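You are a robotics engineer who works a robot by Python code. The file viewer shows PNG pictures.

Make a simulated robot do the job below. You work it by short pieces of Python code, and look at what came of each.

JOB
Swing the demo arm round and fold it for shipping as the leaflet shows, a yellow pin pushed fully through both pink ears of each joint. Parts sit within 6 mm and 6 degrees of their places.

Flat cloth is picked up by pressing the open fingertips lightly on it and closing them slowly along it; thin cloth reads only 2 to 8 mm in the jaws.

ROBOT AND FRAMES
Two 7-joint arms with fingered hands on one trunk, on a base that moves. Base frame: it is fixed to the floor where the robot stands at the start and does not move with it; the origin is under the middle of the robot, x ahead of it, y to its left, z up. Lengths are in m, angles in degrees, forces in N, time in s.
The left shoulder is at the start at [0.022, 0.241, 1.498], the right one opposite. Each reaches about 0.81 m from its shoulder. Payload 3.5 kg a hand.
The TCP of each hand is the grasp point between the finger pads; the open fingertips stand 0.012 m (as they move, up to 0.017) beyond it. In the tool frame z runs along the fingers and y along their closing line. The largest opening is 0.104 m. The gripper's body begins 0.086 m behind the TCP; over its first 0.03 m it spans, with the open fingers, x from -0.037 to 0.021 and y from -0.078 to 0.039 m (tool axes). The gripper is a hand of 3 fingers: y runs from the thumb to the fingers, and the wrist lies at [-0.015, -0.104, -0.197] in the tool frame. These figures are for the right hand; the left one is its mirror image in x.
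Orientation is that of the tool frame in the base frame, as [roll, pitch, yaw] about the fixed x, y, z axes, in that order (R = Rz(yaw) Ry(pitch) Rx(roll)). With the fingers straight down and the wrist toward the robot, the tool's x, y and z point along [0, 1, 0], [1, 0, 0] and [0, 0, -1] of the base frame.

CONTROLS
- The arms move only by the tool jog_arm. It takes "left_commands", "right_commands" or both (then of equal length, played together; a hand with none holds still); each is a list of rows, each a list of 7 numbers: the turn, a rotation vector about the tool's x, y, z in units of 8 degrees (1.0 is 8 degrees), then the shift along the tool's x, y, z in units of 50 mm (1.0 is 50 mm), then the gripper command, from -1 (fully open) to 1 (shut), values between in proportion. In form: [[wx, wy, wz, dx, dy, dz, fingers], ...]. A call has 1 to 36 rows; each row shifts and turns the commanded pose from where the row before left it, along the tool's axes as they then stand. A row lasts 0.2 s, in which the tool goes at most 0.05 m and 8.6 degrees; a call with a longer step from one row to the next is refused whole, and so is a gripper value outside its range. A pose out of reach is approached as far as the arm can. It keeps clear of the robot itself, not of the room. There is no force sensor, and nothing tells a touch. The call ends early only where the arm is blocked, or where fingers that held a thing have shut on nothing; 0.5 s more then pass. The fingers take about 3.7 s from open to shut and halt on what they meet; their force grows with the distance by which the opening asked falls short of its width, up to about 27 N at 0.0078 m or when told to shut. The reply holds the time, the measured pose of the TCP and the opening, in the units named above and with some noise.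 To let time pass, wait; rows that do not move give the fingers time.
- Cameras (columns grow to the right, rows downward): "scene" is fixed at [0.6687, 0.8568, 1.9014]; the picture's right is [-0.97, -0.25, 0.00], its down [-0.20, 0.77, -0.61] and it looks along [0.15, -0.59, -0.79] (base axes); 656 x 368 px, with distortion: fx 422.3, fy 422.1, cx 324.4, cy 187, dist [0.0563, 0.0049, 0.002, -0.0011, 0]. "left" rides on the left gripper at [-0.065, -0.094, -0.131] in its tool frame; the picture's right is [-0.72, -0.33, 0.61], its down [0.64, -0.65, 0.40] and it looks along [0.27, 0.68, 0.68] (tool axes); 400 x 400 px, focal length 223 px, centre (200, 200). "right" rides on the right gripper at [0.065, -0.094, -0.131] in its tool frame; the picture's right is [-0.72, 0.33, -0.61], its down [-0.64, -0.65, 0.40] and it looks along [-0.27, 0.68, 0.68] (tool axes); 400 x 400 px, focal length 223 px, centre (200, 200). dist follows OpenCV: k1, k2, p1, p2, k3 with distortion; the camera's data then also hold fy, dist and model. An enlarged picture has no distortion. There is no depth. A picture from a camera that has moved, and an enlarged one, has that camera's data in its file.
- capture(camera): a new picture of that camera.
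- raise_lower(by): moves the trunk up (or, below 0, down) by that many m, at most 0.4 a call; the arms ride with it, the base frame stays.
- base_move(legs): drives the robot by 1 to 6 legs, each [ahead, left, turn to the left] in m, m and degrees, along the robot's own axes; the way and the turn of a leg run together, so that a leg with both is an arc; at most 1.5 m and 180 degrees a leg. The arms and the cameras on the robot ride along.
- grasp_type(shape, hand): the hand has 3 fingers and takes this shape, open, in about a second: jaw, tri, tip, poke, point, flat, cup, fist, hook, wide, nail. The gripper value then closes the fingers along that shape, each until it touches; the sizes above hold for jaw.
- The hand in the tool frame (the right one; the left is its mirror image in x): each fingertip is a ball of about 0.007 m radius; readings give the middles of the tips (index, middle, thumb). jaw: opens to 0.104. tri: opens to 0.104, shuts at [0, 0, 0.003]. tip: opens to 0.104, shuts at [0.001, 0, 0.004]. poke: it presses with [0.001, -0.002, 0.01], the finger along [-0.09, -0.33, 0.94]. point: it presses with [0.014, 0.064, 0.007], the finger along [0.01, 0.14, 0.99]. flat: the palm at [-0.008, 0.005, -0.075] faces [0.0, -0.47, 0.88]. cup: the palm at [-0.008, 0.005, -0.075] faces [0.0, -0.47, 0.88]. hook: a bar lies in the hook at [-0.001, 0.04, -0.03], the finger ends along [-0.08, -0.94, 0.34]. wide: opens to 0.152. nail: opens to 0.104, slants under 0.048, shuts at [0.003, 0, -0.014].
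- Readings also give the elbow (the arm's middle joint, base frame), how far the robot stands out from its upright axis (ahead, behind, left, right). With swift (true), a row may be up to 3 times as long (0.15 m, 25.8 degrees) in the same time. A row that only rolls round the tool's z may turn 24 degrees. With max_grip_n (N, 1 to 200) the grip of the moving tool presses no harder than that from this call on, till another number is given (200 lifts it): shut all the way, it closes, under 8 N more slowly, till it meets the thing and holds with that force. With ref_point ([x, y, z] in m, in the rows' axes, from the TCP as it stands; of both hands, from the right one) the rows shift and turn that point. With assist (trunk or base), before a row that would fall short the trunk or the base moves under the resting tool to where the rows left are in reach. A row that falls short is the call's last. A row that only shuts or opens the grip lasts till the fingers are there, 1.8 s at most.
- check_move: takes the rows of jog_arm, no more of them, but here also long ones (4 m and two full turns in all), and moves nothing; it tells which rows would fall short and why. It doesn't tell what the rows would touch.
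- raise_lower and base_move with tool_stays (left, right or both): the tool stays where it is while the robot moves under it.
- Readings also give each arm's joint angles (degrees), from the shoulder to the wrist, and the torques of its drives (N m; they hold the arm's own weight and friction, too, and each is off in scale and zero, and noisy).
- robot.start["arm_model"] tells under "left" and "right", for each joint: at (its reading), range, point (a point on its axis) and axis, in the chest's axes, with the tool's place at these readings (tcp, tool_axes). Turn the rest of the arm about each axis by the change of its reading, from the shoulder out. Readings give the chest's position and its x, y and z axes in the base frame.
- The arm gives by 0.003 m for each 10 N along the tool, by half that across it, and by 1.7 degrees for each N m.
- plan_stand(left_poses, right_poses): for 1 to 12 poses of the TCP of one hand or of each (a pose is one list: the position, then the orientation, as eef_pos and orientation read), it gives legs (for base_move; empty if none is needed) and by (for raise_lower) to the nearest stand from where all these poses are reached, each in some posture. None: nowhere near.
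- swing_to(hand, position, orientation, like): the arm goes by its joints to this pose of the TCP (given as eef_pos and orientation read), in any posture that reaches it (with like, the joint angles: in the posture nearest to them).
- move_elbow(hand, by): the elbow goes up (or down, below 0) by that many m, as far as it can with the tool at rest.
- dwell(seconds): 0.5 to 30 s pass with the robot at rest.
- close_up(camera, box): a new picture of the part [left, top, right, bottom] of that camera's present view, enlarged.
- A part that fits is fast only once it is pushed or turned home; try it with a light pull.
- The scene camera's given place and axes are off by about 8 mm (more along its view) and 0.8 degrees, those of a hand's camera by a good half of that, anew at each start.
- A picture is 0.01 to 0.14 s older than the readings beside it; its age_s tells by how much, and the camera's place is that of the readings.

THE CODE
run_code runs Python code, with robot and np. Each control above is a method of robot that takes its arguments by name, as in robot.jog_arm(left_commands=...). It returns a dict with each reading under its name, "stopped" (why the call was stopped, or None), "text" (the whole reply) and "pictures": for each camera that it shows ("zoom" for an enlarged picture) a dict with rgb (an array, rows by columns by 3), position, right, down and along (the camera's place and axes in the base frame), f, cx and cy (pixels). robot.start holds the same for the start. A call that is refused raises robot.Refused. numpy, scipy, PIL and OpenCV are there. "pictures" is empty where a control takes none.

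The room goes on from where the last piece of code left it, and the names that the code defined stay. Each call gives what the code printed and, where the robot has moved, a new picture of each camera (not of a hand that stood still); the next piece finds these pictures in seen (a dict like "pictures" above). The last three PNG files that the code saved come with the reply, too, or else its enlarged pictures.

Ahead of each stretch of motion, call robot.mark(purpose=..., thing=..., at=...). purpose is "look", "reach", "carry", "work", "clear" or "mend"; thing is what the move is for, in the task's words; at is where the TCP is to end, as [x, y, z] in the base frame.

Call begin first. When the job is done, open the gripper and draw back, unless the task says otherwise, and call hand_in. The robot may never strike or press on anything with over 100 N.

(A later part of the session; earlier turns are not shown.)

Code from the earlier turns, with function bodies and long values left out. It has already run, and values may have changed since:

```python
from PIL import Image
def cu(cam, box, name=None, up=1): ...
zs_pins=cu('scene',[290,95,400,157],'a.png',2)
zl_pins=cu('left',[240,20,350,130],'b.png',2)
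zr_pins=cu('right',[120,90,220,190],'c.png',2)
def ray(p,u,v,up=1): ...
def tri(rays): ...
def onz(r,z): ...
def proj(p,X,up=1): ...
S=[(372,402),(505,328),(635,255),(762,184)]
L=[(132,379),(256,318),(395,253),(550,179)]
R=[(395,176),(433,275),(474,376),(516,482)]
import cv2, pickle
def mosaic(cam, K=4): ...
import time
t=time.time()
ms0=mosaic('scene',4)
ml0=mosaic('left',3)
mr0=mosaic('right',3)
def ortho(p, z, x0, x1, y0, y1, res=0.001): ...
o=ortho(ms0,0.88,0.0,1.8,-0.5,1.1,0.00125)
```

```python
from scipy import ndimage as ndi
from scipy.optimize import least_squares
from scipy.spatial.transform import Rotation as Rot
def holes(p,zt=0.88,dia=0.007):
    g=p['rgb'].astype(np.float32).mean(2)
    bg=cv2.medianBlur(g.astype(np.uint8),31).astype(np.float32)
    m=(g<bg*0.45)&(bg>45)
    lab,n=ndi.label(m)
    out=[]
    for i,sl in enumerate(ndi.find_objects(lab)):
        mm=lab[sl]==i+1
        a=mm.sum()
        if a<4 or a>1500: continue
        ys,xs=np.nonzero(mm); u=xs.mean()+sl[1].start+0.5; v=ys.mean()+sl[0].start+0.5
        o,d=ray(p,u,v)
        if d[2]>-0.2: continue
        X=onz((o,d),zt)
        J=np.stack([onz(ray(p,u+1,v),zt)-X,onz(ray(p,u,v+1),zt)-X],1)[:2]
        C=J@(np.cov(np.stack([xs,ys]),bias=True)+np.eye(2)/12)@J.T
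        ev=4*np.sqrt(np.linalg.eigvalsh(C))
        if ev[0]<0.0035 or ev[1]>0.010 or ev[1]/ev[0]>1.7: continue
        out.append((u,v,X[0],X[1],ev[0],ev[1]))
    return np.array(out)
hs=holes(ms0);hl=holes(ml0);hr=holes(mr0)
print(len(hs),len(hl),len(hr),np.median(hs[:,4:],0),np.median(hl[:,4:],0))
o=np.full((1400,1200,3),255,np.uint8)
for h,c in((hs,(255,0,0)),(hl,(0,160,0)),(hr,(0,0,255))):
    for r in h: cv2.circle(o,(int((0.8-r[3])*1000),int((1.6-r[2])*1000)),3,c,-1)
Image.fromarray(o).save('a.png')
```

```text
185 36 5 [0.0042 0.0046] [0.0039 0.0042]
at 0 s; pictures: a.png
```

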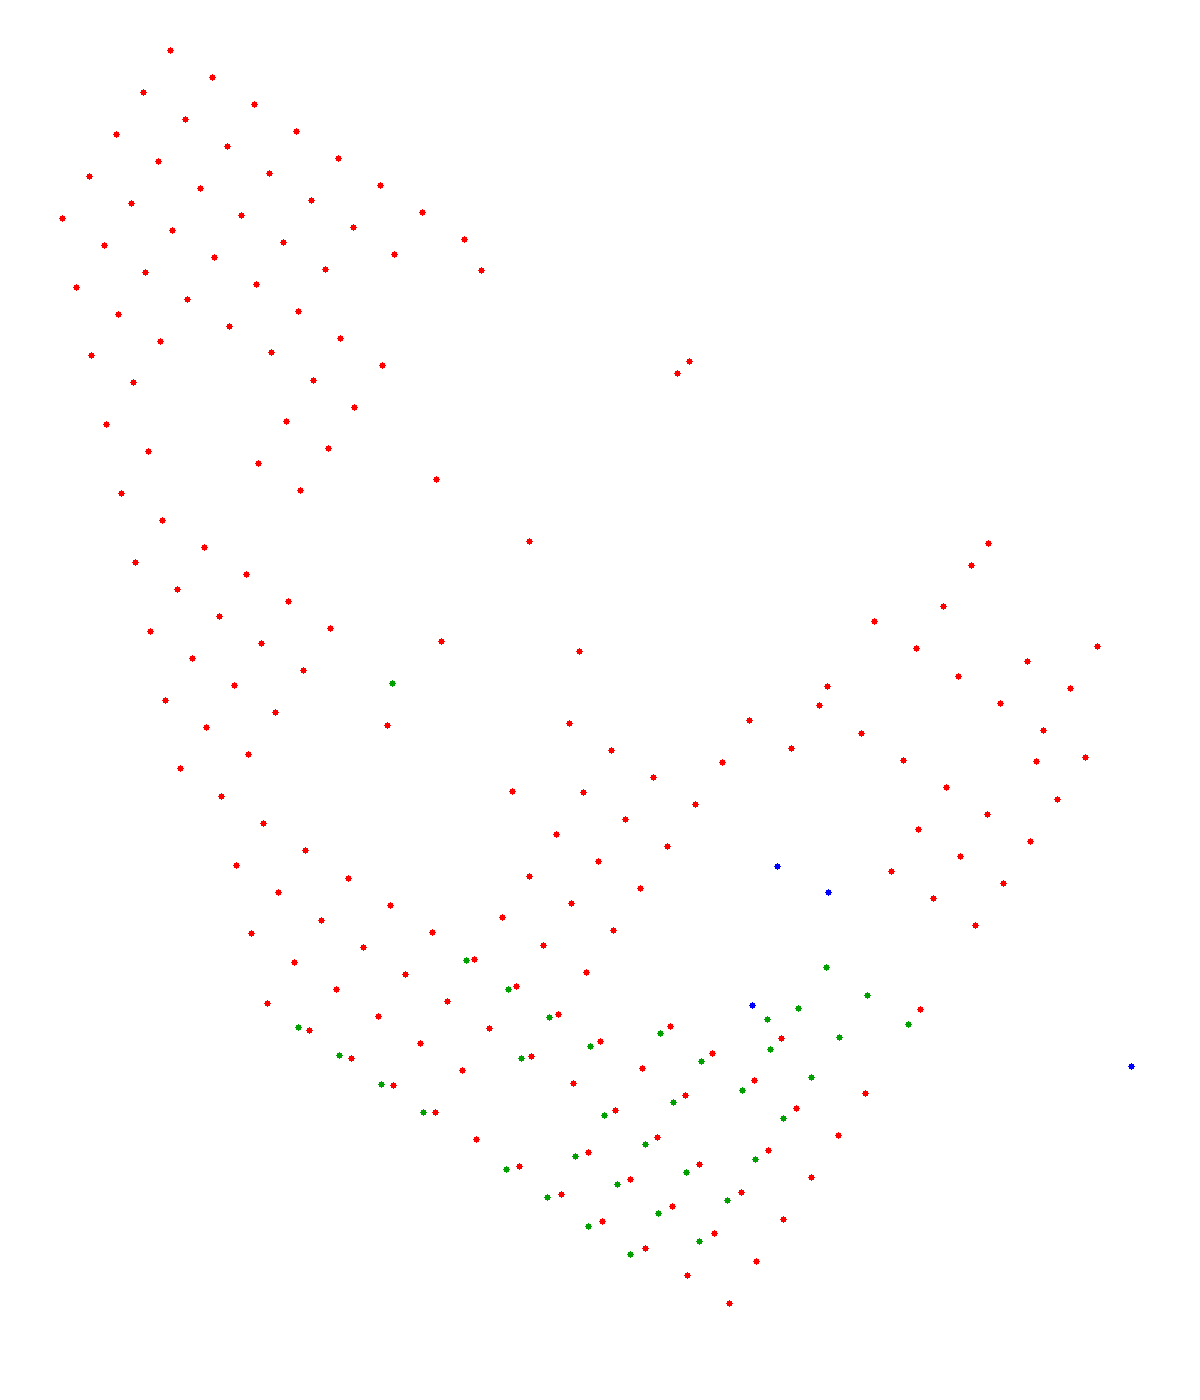

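```python
def Rz(a): return Rot.from_euler('z',a,degrees=True).as_matrix()
def Ry(a): return Rot.from_euler('y',a,degrees=True).as_matrix()
def Rx(a): return Rot.from_euler('x',a,degrees=True).as_matrix()
def T4(R,t):
    M=np.eye(4);M[:3,:3]=R;M[:3,3]=t;return M
inv=np.linalg.inv
def orth(R):
    U,_,V=np.linalg.svd(R);return U@V
def camT(p): return T4(orth(np.stack([p['right'],p['down'],p['along']],1)),p['position'])
def withT(p,T):
    q=dict(p);q['right'],q['down'],q['along'],q['position']=T[:3,0].copy(),T[:3,1].copy(),T[:3,2].copy(),T[:3,3].copy();return q
BT=T4(Rz(-33.0),[0.297,0.071,0.88])
def holes(p,zt=0.0,thr=0.55,lo=0.0025):
    g=p['rgb'].astype(np.float32).mean(2)
    bg=cv2.medianBlur(g.astype(np.uint8),41).astype(np.float32)
    m=(g<bg*thr)&(bg>35)
    lab,n=ndi.label(m)
    out=[]
    for i,sl in enumerate(ndi.find_objects(lab)):
        mm=lab[sl]==i+1
        a=mm.sum()
        if a<4 or a>1500: continue
        ys,xs=np.nonzero(mm); u=xs.mean()+sl[1].start+0.5; v=ys.mean()+sl[0].start+0.5
        o,d=ray(p,u,v)
        if d[2]>-0.2: continue
        X=onz((o,d),zt)
        J=np.stack([onz(ray(p,u+1,v),zt)-X,onz(ray(p,u,v+1),zt)-X],1)[:2]
        C=J@(np.cov(np.stack([xs,ys]),bias=True)+np.eye(2)/12)@J.T
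        ev=4*np.sqrt(np.linalg.eigvalsh(C))
        if ev[0]<lo or ev[1]>0.008 or ev[1]/ev[0]>1.8: continue
        out.append((u,v,X[0],X[1],ev[0],ev[1]))
    return np.array(out)
def pnp(p,tol0=0.02,verbose=True,thr=0.55):
    h=holes(p,thr=thr)
    T=camT(p)
    # coarse shift
    ph=np.angle(np.exp(2j*np.pi*h[:,2:4]/0.05).mean(0))*0.05/2/np.pi
    T[:2,3]-=ph
    for tol in (0.012,0.006,0.003,0.0015,0.001):
        q=withT(p,T)
        X=np.array([onz(ray(q,u,v),0) for u,v in h[:,:2]])
        G=np.round(X/0.05)*0.05
        ok=(np.linalg.norm(X-G,axis=1)<tol)&(G[:,0]>-0.01)&(G[:,0]<0.76)&(G[:,1]>-0.01)&(G[:,1]<1.16)
        def f(x):
            TT=T4(Rot.from_rotvec(x[:3]).as_matrix()@T[:3,:3],T[:3,3]+x[3:])
            return (proj(withT(p,TT),G[ok])-h[ok,:2]).ravel()
        s=least_squares(f,np.zeros(6),loss='soft_l1',f_scale=1.0)
        x=s.x;T=T4(Rot.from_rotvec(x[:3]).as_matrix()@T[:3,:3],T[:3,3]+x[3:])
    if verbose: print('pnp',ok.sum(),'of',len(h),'rms px',np.sqrt((s.fun**2).mean()).round(3),'shift',ph,'pos',T[:3,3])
    q=withT(p,T);q['G']=G[ok];q['uv']=h[ok,:2]
    return q
def ypr(T): return np.round(Rot.from_matrix(T[:3,:3]).as_euler('xyz',degrees=True),2),np.round(T[:3,3],4)
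res={}
for n,m in (('s',ms0),('l',ml0),('r',mr0)):
    q=pnp(withT(m,inv(BT)@camT(m)),thr=0.55 if n!='r' else 0.7)
    res[n]=q
    print(n,ypr(camT(m)@inv(camT(q))))
```

```text
pnp 170 of 209 rms px 0.534 shift [-0.0009 -0.0003] pos [-0.114   0.8548  1.0239]
s (array([ -0.33,  -0.07, -32.98]), array([0.2969, 0.0721, 0.8825]))
pnp 64 of 78 rms px 0.26 shift [-0.0112  0.005 ] pos [0.0392 0.051  0.4378]
l (array([  0.69,   0.16, -34.4 ]), array([0.2892, 0.0877, 0.8765]))
pnp 22 of 30 rms px 0.203 shift [-0.0062  0.0118] pos [ 0.1227 -0.1539  0.507 ]
r (array([  0.62,  -0.41, -33.77]), array([0.298 , 0.0887, 0.8802]))
at 0 s; pictures: none, as the robot has not moved
```

```python
TS=camT(res['s'])
def sz(cx,cy,name=None,w=110,up=2):
    h=w*368/656
    l=int(np.clip(cx-w/2,0,656-w));t=int(np.clip(cy-h/2,0,368-np.ceil(h)))
    p=cu('scene',[l,t,l+w,int(t+np.ceil(h))],name,up)
    return withT(p,TS)
A=sz(310,280,'a.png');B=sz(295,245,'b.png');C=sz(310,310,'c.png')
```

```text
at 0 s; pictures: a.png, b.png, c.png
```

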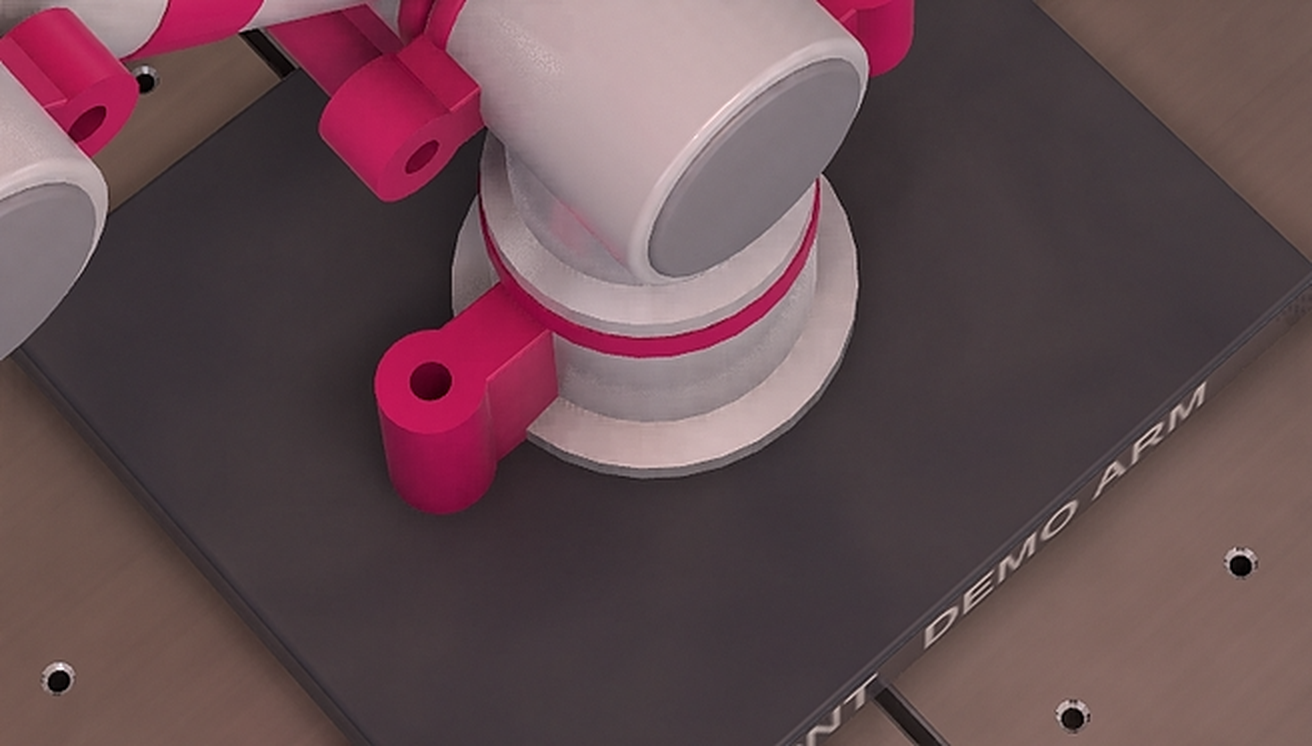

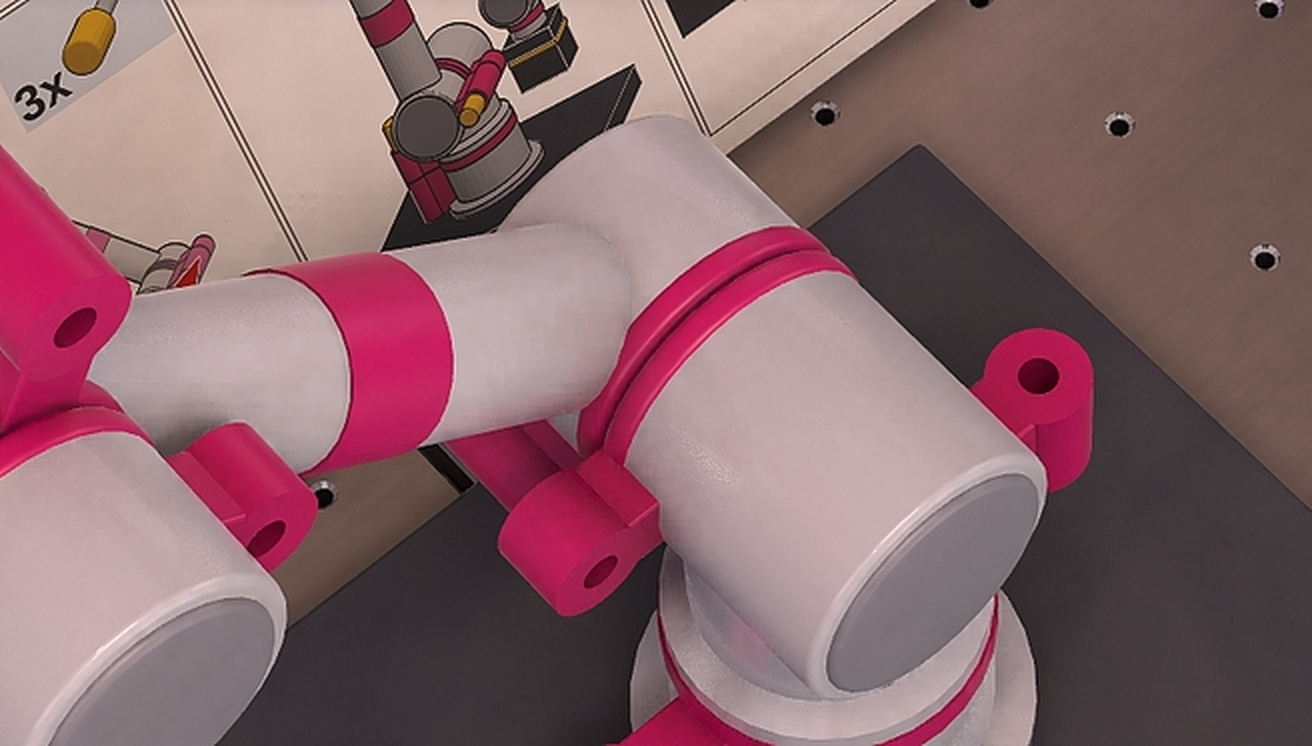

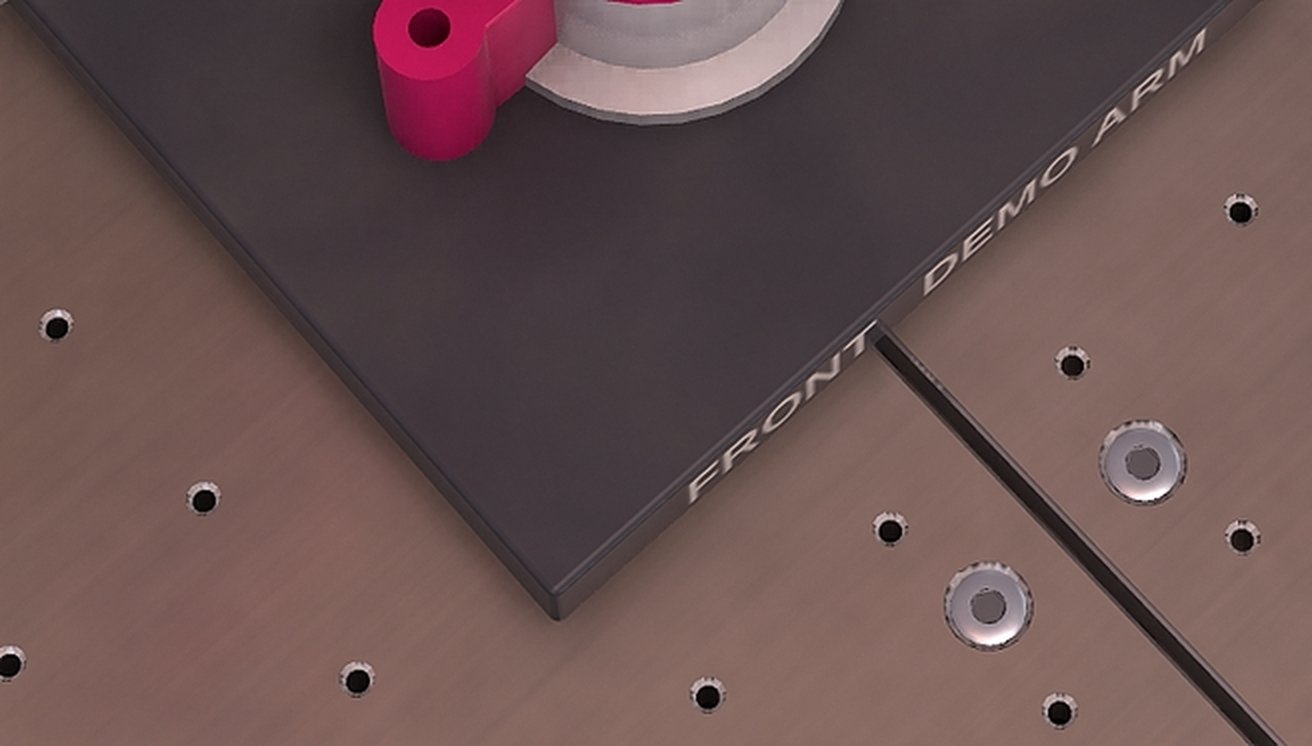

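```python
def onplane(r,n,c):
    o,d=r;n=np.array(n,float);return o+d*(c-o@n)/(d@n)
def circfit(P):
    P=np.array(P);A_=np.c_[2*P,np.ones(len(P))];s=np.linalg.lstsq(A_,(P**2).sum(1),rcond=None)[0]
    return s[:2],np.sqrt(s[2]+s[:2]@s[:2])
print('rim',onz(ray(C,204,497,2),0),onz(ray(C,204,497,2),0.002),onz(ray(C,204,500,2),0))
b=onz(ray(C,558,622,2),0.002);print('plate bottom corner',b)
for z in (0.016,0.018,0.02,0.022): print(z,onz(ray(C,556,593,2),z),onz(ray(B,920,143,2),z),onz(ray(A,1314,268,2),z))
for z in (0.024,0.03):
    print('flange',circfit([onz(ray(A,u,v,2),z)[:2] for u,v in[(452,275),(858,280),(650,468),(530,430),(800,408),(835,192),(470,205)]]))
for z in (0.05,0.06,0.07,0.08,0.09):
    print(z,'ring',circfit([onz(ray(A,u,v,2),z)[:2] for u,v in[(480,200),(500,275),(560,332),(645,357),(740,335),(795,282),(821,200)]]),'ear',onz(ray(A,431,381,2),z),'ear2',onz(ray(B,1038,376,2),z+0.02))
D=sz(255,255,'a.png');E=sz(165,315,'b.png');F=sz(215,285,'c.png')
```

```text
rim [0.2508 0.6999 0.    ] [0.2501 0.7002 0.002 ] [0.2503 0.7003 0.    ]
plate bottom corner [0.1815 0.6633 0.002 ]
0.016 [0.1821 0.6625 0.016 ] [0.3713 0.4437 0.016 ] [0.1835 0.4442 0.016 ]
0.018 [0.1815 0.6628 0.018 ] [0.3703 0.4445 0.018 ] [0.1829 0.445  0.018 ]
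0.02 [0.1809 0.6632 0.02  ] [0.3693 0.4454 0.02  ] [0.1823 0.4458 0.02  ]
0.022 [0.1804 0.6636 0.022 ] [0.3684 0.4462 0.022 ] [0.1817 0.4466 0.022 ]
flange (array([0.276, 0.554]), np.float64(0.043957648200671925))
flange (array([0.2736, 0.5558]), np.float64(0.0436938802349561))
0.05 ring (array([0.2798, 0.5504]), np.float64(0.03623015747029334)) ear [0.2794 0.6117 0.05  ] ear2 [0.2841 0.4864 0.07  ]
0.06 ring (array([0.2757, 0.5535]), np.float64(0.03585815263427685)) ear [0.2753 0.6142 0.06  ] ear2 [0.2799 0.4903 0.08  ]
0.07 ring (array([0.2717, 0.5567]), np.float64(0.035486147798261924)) ear [0.2713 0.6167 0.07  ] ear2 [0.2757 0.4941 0.09  ]
0.08 ring (array([0.2677, 0.5598]), np.float64(0.035114142962232024)) ear [0.2673 0.6192 0.08  ] ear2 [0.2715 0.498  0.1   ]
0.09 ring (array([0.2636, 0.5629]), np.float64(0.03474213812621463)) ear [0.2632 0.6217 0.09  ] ear2 [0.2674 0.5018 0.11  ]
at 0 s; pictures: a.png, b.png, c.png
```

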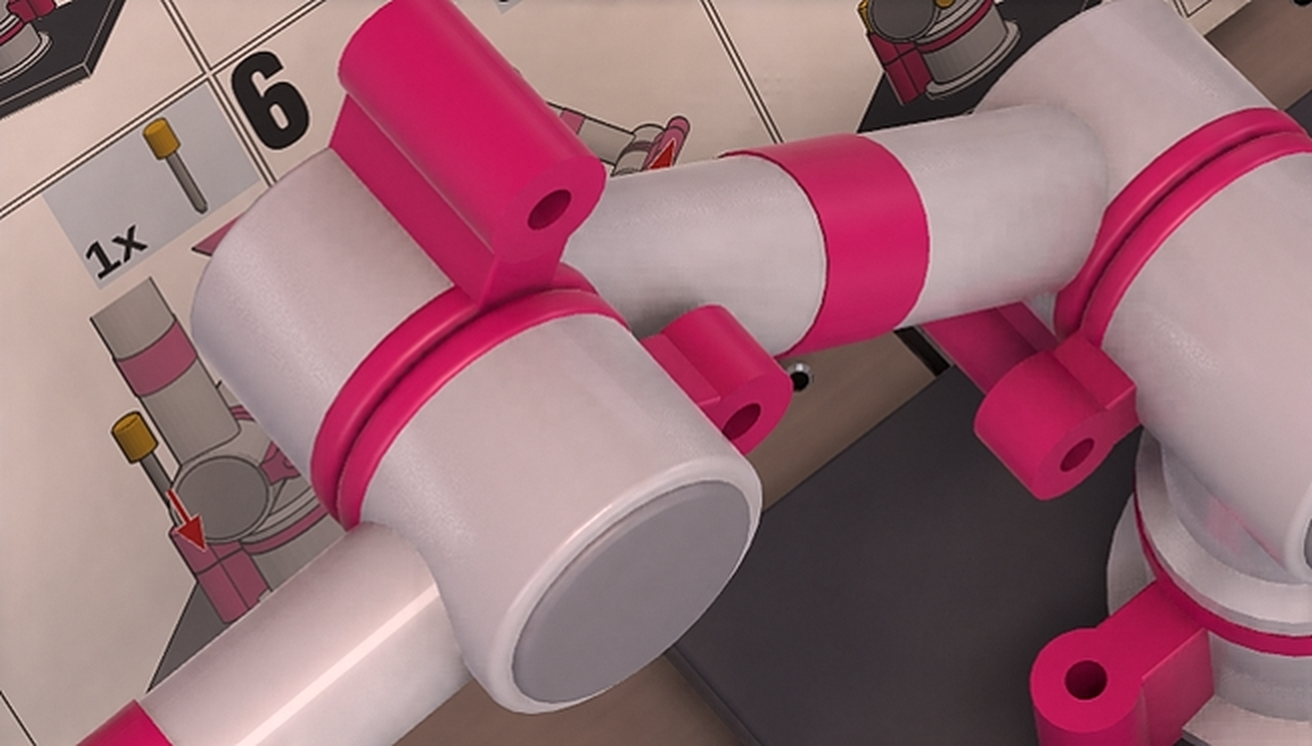

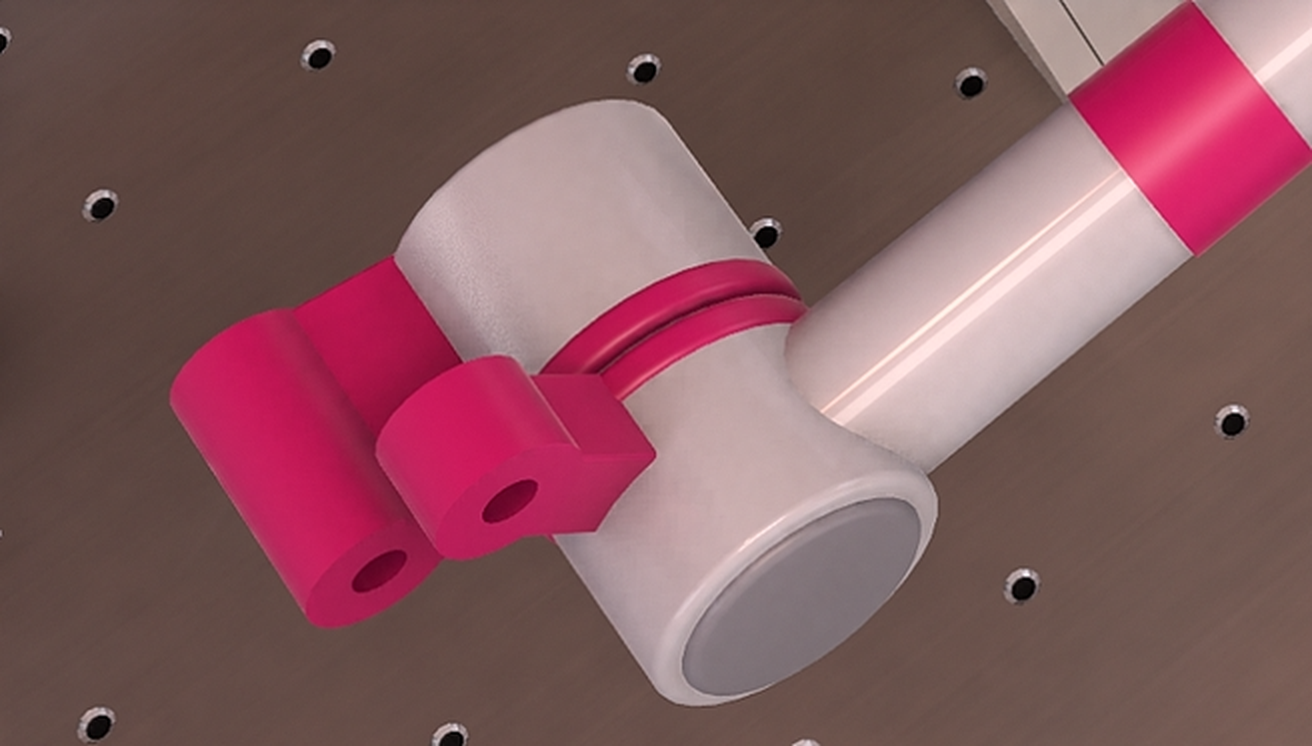

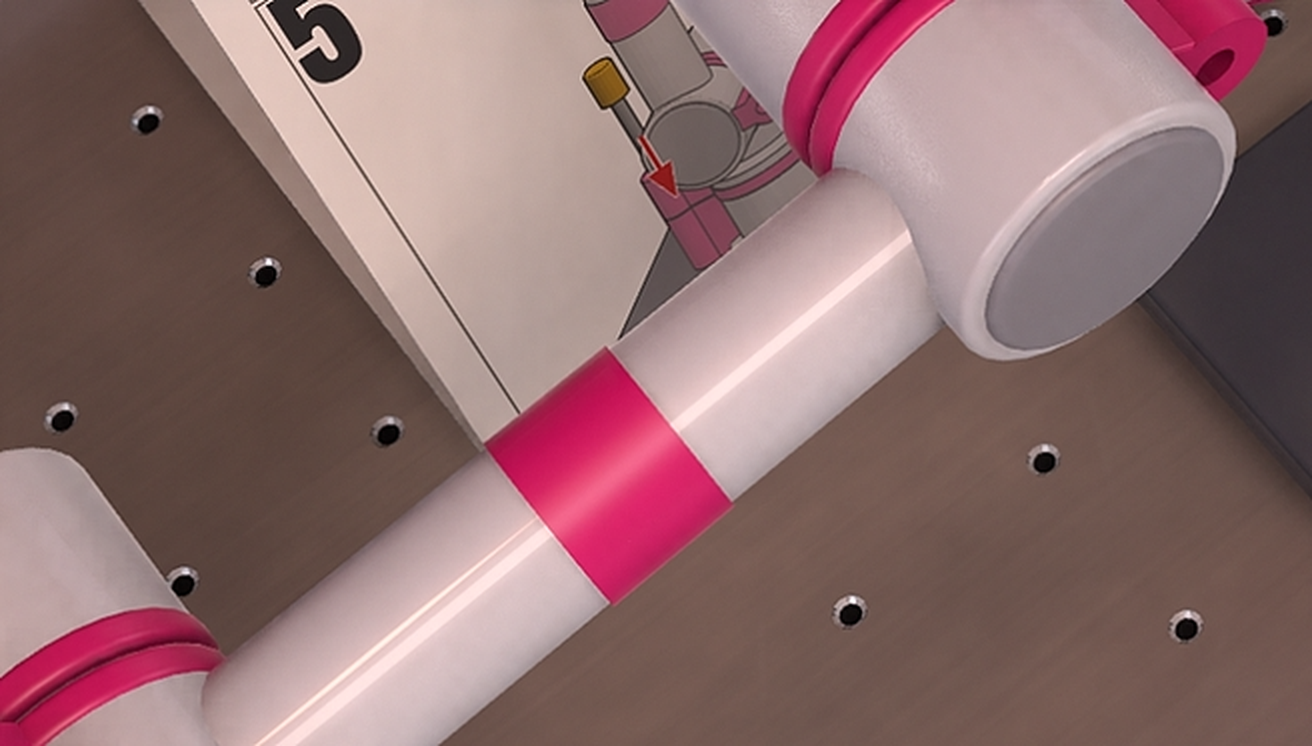

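```python
BT=T4(Rz(-33.8),[0.294,0.084,0.879])
sT=res['s'];lT=res['l'];rT=res['r']
zsT=withT(zs_pins,TS);zlT=withT(zl_pins,camT(lT));zrT=withT(zr_pins,camT(rT))
PIN=[]
for s,l,r in zip(S,L,R):
    x=tri([ray(zsT,*s,2),ray(zlT,*l,2),ray(zrT,*r,2)]);print(x);PIN.append(x[0])
k=2624/1640
print('desk top corner front',tri([ray(sT,1157*k,176*k),ray(rT,539,1030)]))
print('desk top corner back',tri([ray(sT,870*k,28*k),ray(rT,912,762)]))
print('alt desk bottom corner front',tri([ray(sT,1120*k,296*k),ray(rT,539,1030)]))
print('alt desk top corner front',tri([ray(sT,1157*k,176*k),ray(rT,697,1045)]))
print('robot in T',inv(BT)@[0,0,0,1])
def pose6(M): return list(np.round(M[:3,3],4))+list(np.round(Rot.from_matrix(M[:3,:3]).as_euler('xyz',degrees=True),2))
Rdown=np.array([[0,1,0],[1,0,0],[0,0,-1.]])
for yaw in (0,45,90):
  for i in (0,3):
    M=BT@T4(Rz(yaw)@Rdown,PIN[i]-[0,0,0.012])
    print(yaw,i,robot.plan_stand(right_poses=[[float(v) for v in pose6(M)]])['text'])
```

```text
(array([0.5934, 0.2268, 0.0894]), [0.0, 0.0003, 0.0003])
(array([0.59  , 0.1823, 0.0895]), [0.0001, 0.0003, 0.0003])
(array([0.5867, 0.1377, 0.0894]), [0.0002, 0.0005, 0.0004])
(array([0.5837, 0.0927, 0.0891]), [0.0001, 0.0004, 0.0003])
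desk top corner front (array([ 0.4151, -0.3296,  0.0735]), [0.055, 0.055])
desk top corner back (array([ 1.1317, -0.4213, -0.0017]), [0.0003, 0.0003])
alt desk bottom corner front (array([ 0.5291, -0.4565, -0.2589]), [0.0006, 0.0006])
alt desk top corner front (array([ 0.5308, -0.4586, -0.0069]), [0.0012, 0.0012])
robot in T [-0.1976 -0.2334 -0.879   1.    ]
0 0 legs: [[0.225, -0.225, 0.0], [0.0, 0.0, 60.0]]
by: -0.3
0 3 legs: [[0.225, -0.225, 0.0], [0.0, 0.0, 15.0]]
by: -0.5
45 0 legs: [[0.225, -0.225, 0.0], [0.0, 0.0, 60.0]]
by: -0.2
45 3 legs: [[0.225, -0.225, 0.0], [0.0, 0.0, 15.0]]
by: -0.3
90 0 legs: [[0.225, -0.225, 0.0], [0.0, 0.0, 60.0]]
by: -0.2
90 3 legs: [[0.225, -0.225, 0.0], [0.0, 0.0, 15.0]]
by: -0.3
at 0 s; pictures: scene
```

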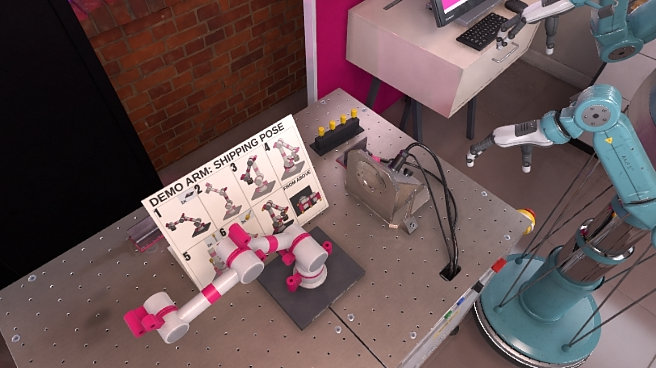

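```python
print('leaflet top right',tri([ray(sT,727*k,285*k),ray(lT,506,158),ray(rT,517,47)]))
print('leaflet top left',tri([ray(sT,359*k,502*k),ray(lT,253,356)]))
print('leaflet bottom right',onz(ray(sT,822*k,516*k),0.004),'left',onz(ray(sT,507*k,730*k),0.004))
print('positioner top A',tri([ray(sT,897*k,372*k),ray(lT,612,330)]))
print('positioner top A2',tri([ray(sT,869*k,378*k),ray(lT,597,345)]))
print('positioner top B',tri([ray(sT,972*k,441*k),ray(lT,578,468),ray(rT,135,55)]))
print('positioner top C',tri([ray(sT,990*k,491*k),ray(lT,602,547),ray(rT,52,88)]))
print('connector top',tri([ray(sT,1011*k,380*k),ray(lT,880,385),ray(rT,290,375)]))
print('connector bottom',tri([ray(sT,988*k,420*k),ray(lT,840,448),ray(rT,255,367)]))
# cable: match curves
cs=[(1015,372),(1025,361),(1042,357),(1062,364),(1080,385),(1097,420),(1110,460),(1120,510),(1127,560),(1132,610),(1133,660)]
cl=np.array([(895,375),(905,362),(922,355),(942,372),(956,410),(959,460),(951,520),(930,585),(900,650),(865,705),(820,775),(785,840),(760,900)],float)
cl=np.concatenate([np.linspace(cl[i],cl[i+1],20) for i in range(len(cl)-1)])
for s in cs:
    c=[tri([ray(sT,s[0]*k,s[1]*k),ray(lT,*l)]) for l in cl]
    print(min(c,key=lambda x:x[1][0]))
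print('T piece top',tri([ray(zsT,917,502,2),ray(zlT,458,514,2),ray(zrT,227,433,2)]),tri([ray(zsT,640,686,2),ray(zlT,146,645,2),ray(zrT,123,188,2)]))
print('rack top',tri([ray(zsT,829,293,2),ray(zlT,643,293,2),ray(zrT,447,583,2)]))
print('head bottom / hole', tri([ray(zsT,755,297,2),ray(zlT,580,295,2),ray(zrT,460,540,2)]))
print('table corner',onz(ray(sT,1330*k,565*k),0),onz(ray(sT,848*k,220*k),0))
G=sz(500,235,'a.png',w=160);H=sz(440,325,'b.png',w=160)
cu('left',[0,230,170,400],'c.png',2);
```

```text
leaflet top right (array([0.5543, 0.3674, 0.2658]), [0.001, 0.0005, 0.0009])
leaflet top left (array([0.557 , 0.7857, 0.2669]), [0.0004, 0.0004])
leaflet bottom right [0.4036 0.3695 0.004 ] left [0.4258 0.7879 0.004 ]
positioner top A (array([0.3836, 0.2819, 0.204 ]), [0.0004, 0.0004])
positioner top A2 (array([0.399 , 0.3059, 0.1933]), [0.0051, 0.0051])
positioner top B (array([0.272 , 0.2905, 0.2038]), [0.0038, 0.0023, 0.0021])
positioner top C (array([0.2373, 0.297 , 0.164 ]), [0.0065, 0.0047, 0.0025])
connector top (array([0.3345, 0.1383, 0.1246]), [0.0008, 0.0013, 0.0013])
connector bottom (array([0.3314, 0.1746, 0.0851]), [0.0004, 0.0007, 0.0003])
(array([0.3397, 0.1268, 0.1254]), [0.0001, 0.0001])
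(array([0.339 , 0.1119, 0.133 ]), [0.0006, 0.0006])
(array([0.3205, 0.1086, 0.1517]), [0.0005, 0.0005])
(array([0.2994, 0.099 , 0.1507]), [0.0, 0.0])
(array([0.2713, 0.0981, 0.1379]), [0.0001, 0.0001])
(array([0.2338, 0.109 , 0.1189]), [0.0004, 0.0004])
(array([0.1937, 0.1315, 0.1031]), [0.0, 0.0])
(array([0.1492, 0.166 , 0.0873]), [0.0002, 0.0002])
(array([0.1087, 0.2003, 0.0701]), [0.0002, 0.0002])
(array([0.0718, 0.2306, 0.0465]), [0.0003, 0.0003])
(array([0.0494, 0.2546, 0.0078]), [0.0078, 0.0078])
T piece top (array([0.4869, 0.1299, 0.0658]), [0.0003, 0.0003, 0.0003]) (array([0.4887, 0.2292, 0.0655]), [0.0006, 0.0005, 0.0003])
rack top (array([0.5712, 0.0762, 0.0472]), [0.0001, 0.0002, 0.0002])
head bottom / hole (array([0.5842, 0.0928, 0.048 ]), [0.0008, 0.0009, 0.0016])
table corner [-0.0353 -0.0125  0.    ] [ 0.7732 -0.025   0.    ]
at 0 s; pictures: a.png, b.png, c.png
```

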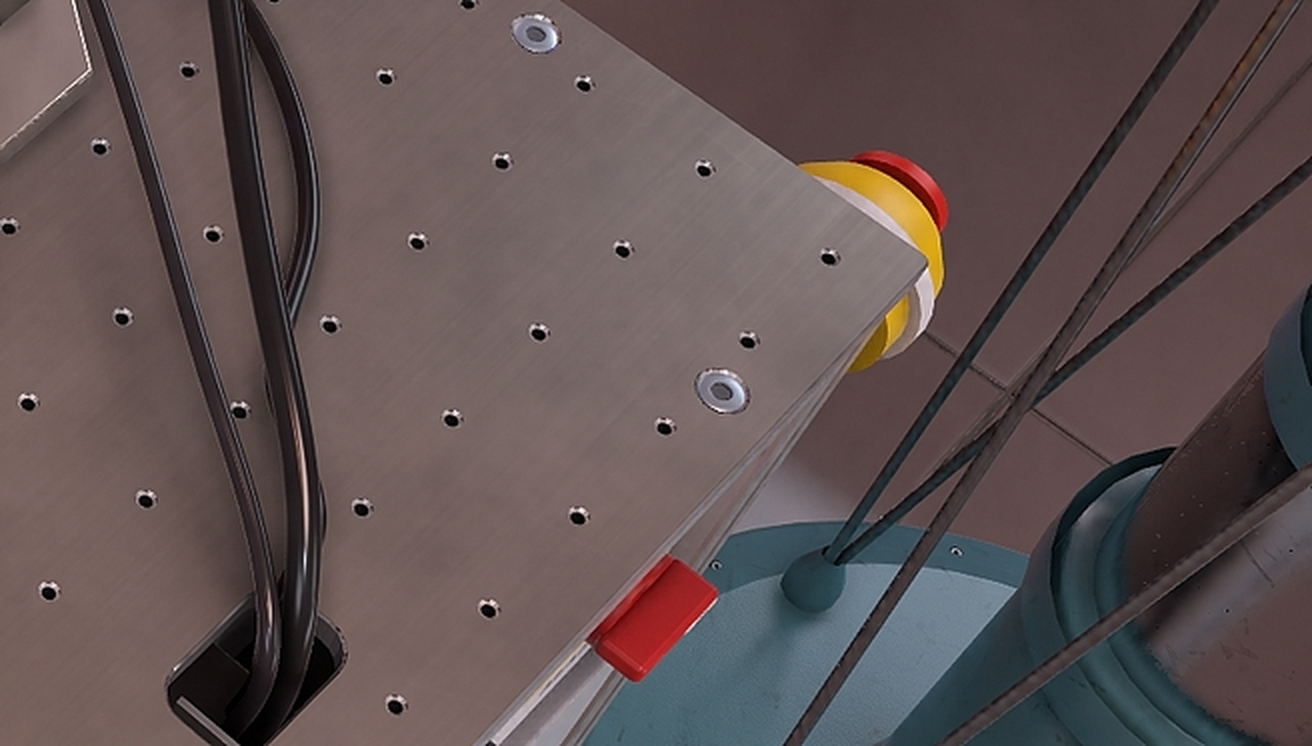

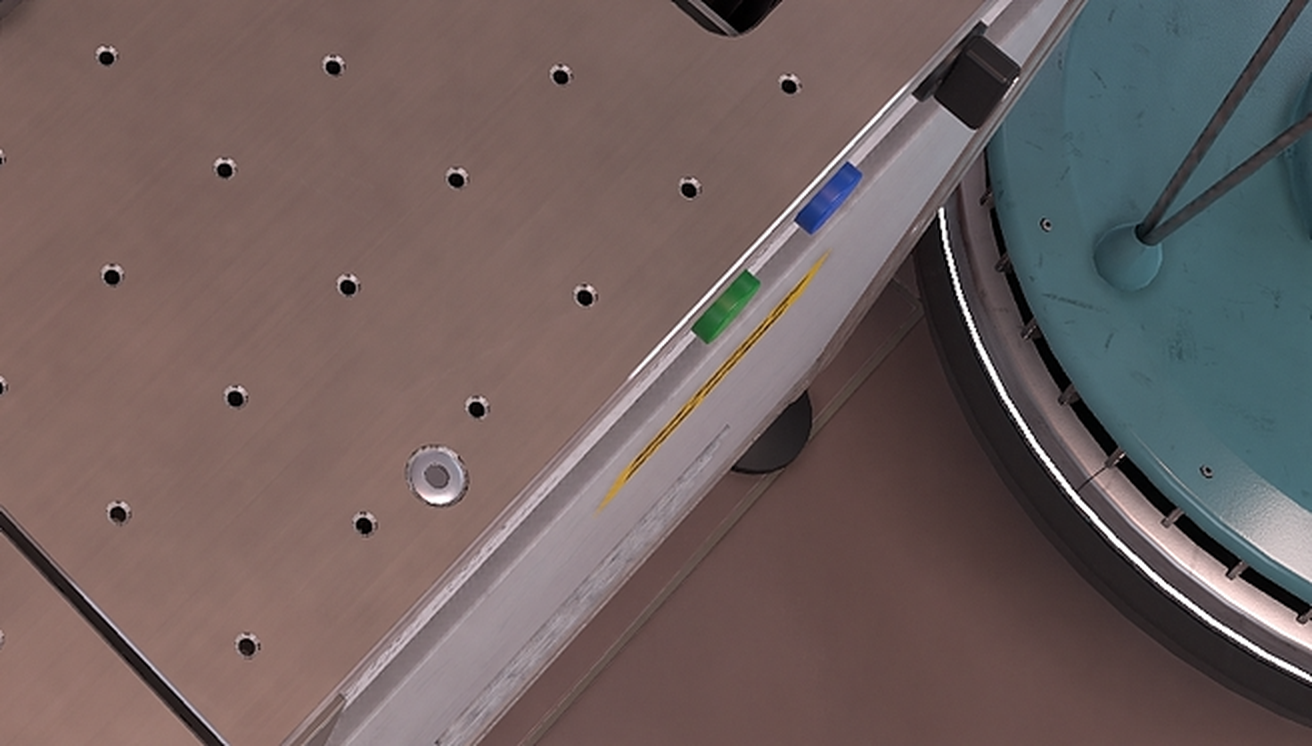

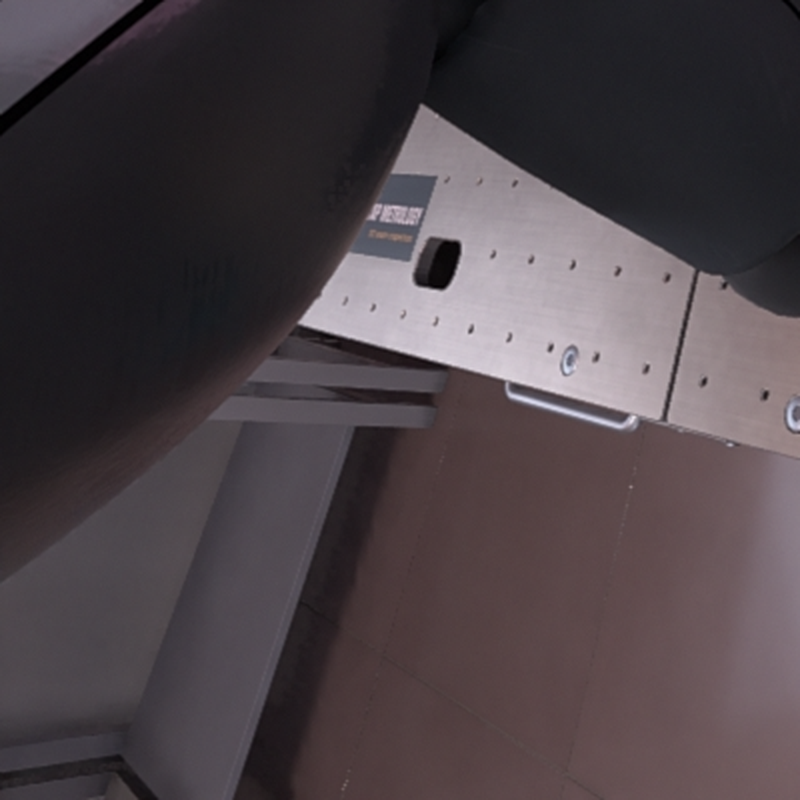

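```python
AX=np.array([0.2760,0.5540,0])
c=onplane(ray(B,932,583,2),[0,1,0],AX[1]);print('sh cap',c-AX)
def cyz(P,pts,x):
    return circfit([(onplane(ray(P,u,v,2),[1,0,0],AX[0]+x)-AX)[1:] for u,v in pts])
print('cap circle',cyz(B,[(828,660),(850,691),(1037,497),(1010,474),(900,545),(940,655),(1015,575)],c[0]-AX[0]))
for x in (0.0,0.01,0.015,0.02,0.025,0.03):
    print(x,'sh ring front edge',cyz(B,[(626,460),(655,395),(700,340),(760,293),(820,272),(855,280)],x),
      'el',cyz(D,[(362,505),(385,450),(430,392),(500,338),(570,315),(615,320)],x),
      'wr',cyz(E,[(622,400),(660,370),(700,346),(745,328),(790,322)],x))
for x in (-0.03,-0.025,-0.02,-0.015):
    print(x,'el cap',onplane(ray(D,631,592,2),[1,0,0],AX[0]+x)-AX,'wr cap',onplane(ray(E,801,597,2),[1,0,0],AX[0]+x)-AX)
for x in (0,0.005,0.02,0.025,0.03):
    print(x,[ (n,(onplane(ray(P,u,v,2),[1,0,0],AX[0]+x)-AX)[1:]) for n,P,u,v in (('sh s',B,600,571),('el l',D,549,208),('el s',D,741,422),('wr s',E,510,500),('wr l',E,379,571))])
```

```text
sh cap [-0.0343  0.      0.1233]
cap circle (array([-0.0014,  0.1201]), np.float64(0.029169049668520405))
0.0 sh ring front edge (array([0.0169, 0.176 ]), np.float64(0.029376832701349713)) el (array([0.1617, 0.2963]), np.float64(0.025495411076941477)) wr (array([0.321, 0.281]), np.float64(0.02151388226494298))
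0.01 sh ring front edge (array([0.0096, 0.1543]), np.float64(0.030130134726834904)) el (array([0.1581, 0.2777]), np.float64(0.02614918287732177)) wr (array([0.3215, 0.262 ]), np.float64(0.022065556819201085))
0.015 sh ring front edge (array([0.0059, 0.1434]), np.float64(0.03050678573957719)) el (array([0.1564, 0.2684]), np.float64(0.026476068777519995)) wr (array([0.3218, 0.2524]), np.float64(0.02234139409633383))
0.02 sh ring front edge (array([0.0023, 0.1326]), np.float64(0.030883436752320553)) el (array([0.1546, 0.259 ]), np.float64(0.026802954677713153)) wr (array([0.322 , 0.2429]), np.float64(0.022617231373473004))
0.025 sh ring front edge (array([-0.0013,  0.1217]), np.float64(0.03126008776506271)) el (array([0.1528, 0.2497]), np.float64(0.027129840577905785)) wr (array([0.3223, 0.2334]), np.float64(0.022893068650606252))
0.03 sh ring front edge (array([-0.005 ,  0.1108]), np.float64(0.031636738777805366)) el (array([0.151 , 0.2404]), np.float64(0.027456726478098405)) wr (array([0.3226, 0.2239]), np.float64(0.023168905927736183))
-0.03 el cap [-0.03    0.1597  0.2828] wr cap [-0.03    0.3221  0.2758]
-0.025 el cap [-0.025   0.1577  0.2725] wr cap [-0.025   0.3224  0.2654]
-0.02 el cap [-0.02    0.1557  0.2622] wr cap [-0.02    0.3227  0.255 ]
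-0.015 el cap [-0.015   0.1538  0.2519] wr cap [-0.015   0.3229  0.2446]
0 [('sh s', array([0.0544, 0.1503])), ('el l', array([0.1424, 0.3455])), ('el s', array([0.1201, 0.2475])), ('wr s', array([0.3451, 0.2979])), ('wr l', array([0.3635, 0.3041]))]
0.005 [('sh s', array([0.0512, 0.1391])), ('el l', array([0.1404, 0.3368])), ('el s', array([0.1178, 0.2376])), ('wr s', array([0.3457, 0.2885])), ('wr l', array([0.3643, 0.2949]))]
0.02 [('sh s', array([0.0417, 0.1055])), ('el l', array([0.1343, 0.3107])), ('el s', array([0.1109, 0.2077])), ('wr s', array([0.3474, 0.2606])), ('wr l', array([0.3667, 0.2672]))]
0.025 [('sh s', array([0.0385, 0.0943])), ('el l', array([0.1322, 0.302 ])), ('el s', array([0.1086, 0.1978])), ('wr s', array([0.348 , 0.2513])), ('wr l', array([0.3675, 0.258 ]))]
0.03 [('sh s', array([0.0354, 0.0831])), ('el l', array([0.1302, 0.2933])), ('el s', array([0.1062, 0.1878])), ('wr s', array([0.3486, 0.242 ])), ('wr l', array([0.3683, 0.2488]))]
at 0 s; pictures: none, as the robot has not moved
```

```python
ims=[]
for p in (lT,sT,rT):
    o=ortho(p,-0.879,-1.5,1.0,-1.3,2.3,0.005)
    o=np.clip(255*(o/255.)**0.7,0,255).astype(np.uint8)
    for x in np.arange(-1.5,1.01,0.5):
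        r=int((1.0-x)/0.005); cv2.line(o,(0,r),(o.shape[1],r),(0,255,0),1); cv2.putText(o,'a%.1f'%x,(2,r-3),0,0.5,(0,255,0),1)
    for y in np.arange(-1,2.31,0.5):
        c=int((2.3-y)/0.005); cv2.line(o,(c,0),(c,o.shape[0]),(0,255,0),1); cv2.putText(o,'b%.1f'%y,(c+2,20),0,0.5,(0,255,0),1)
    ims.append(o)
Image.fromarray(np.vstack(ims)).save('a.png')
```

```text
at 0 s; pictures: a.png
```

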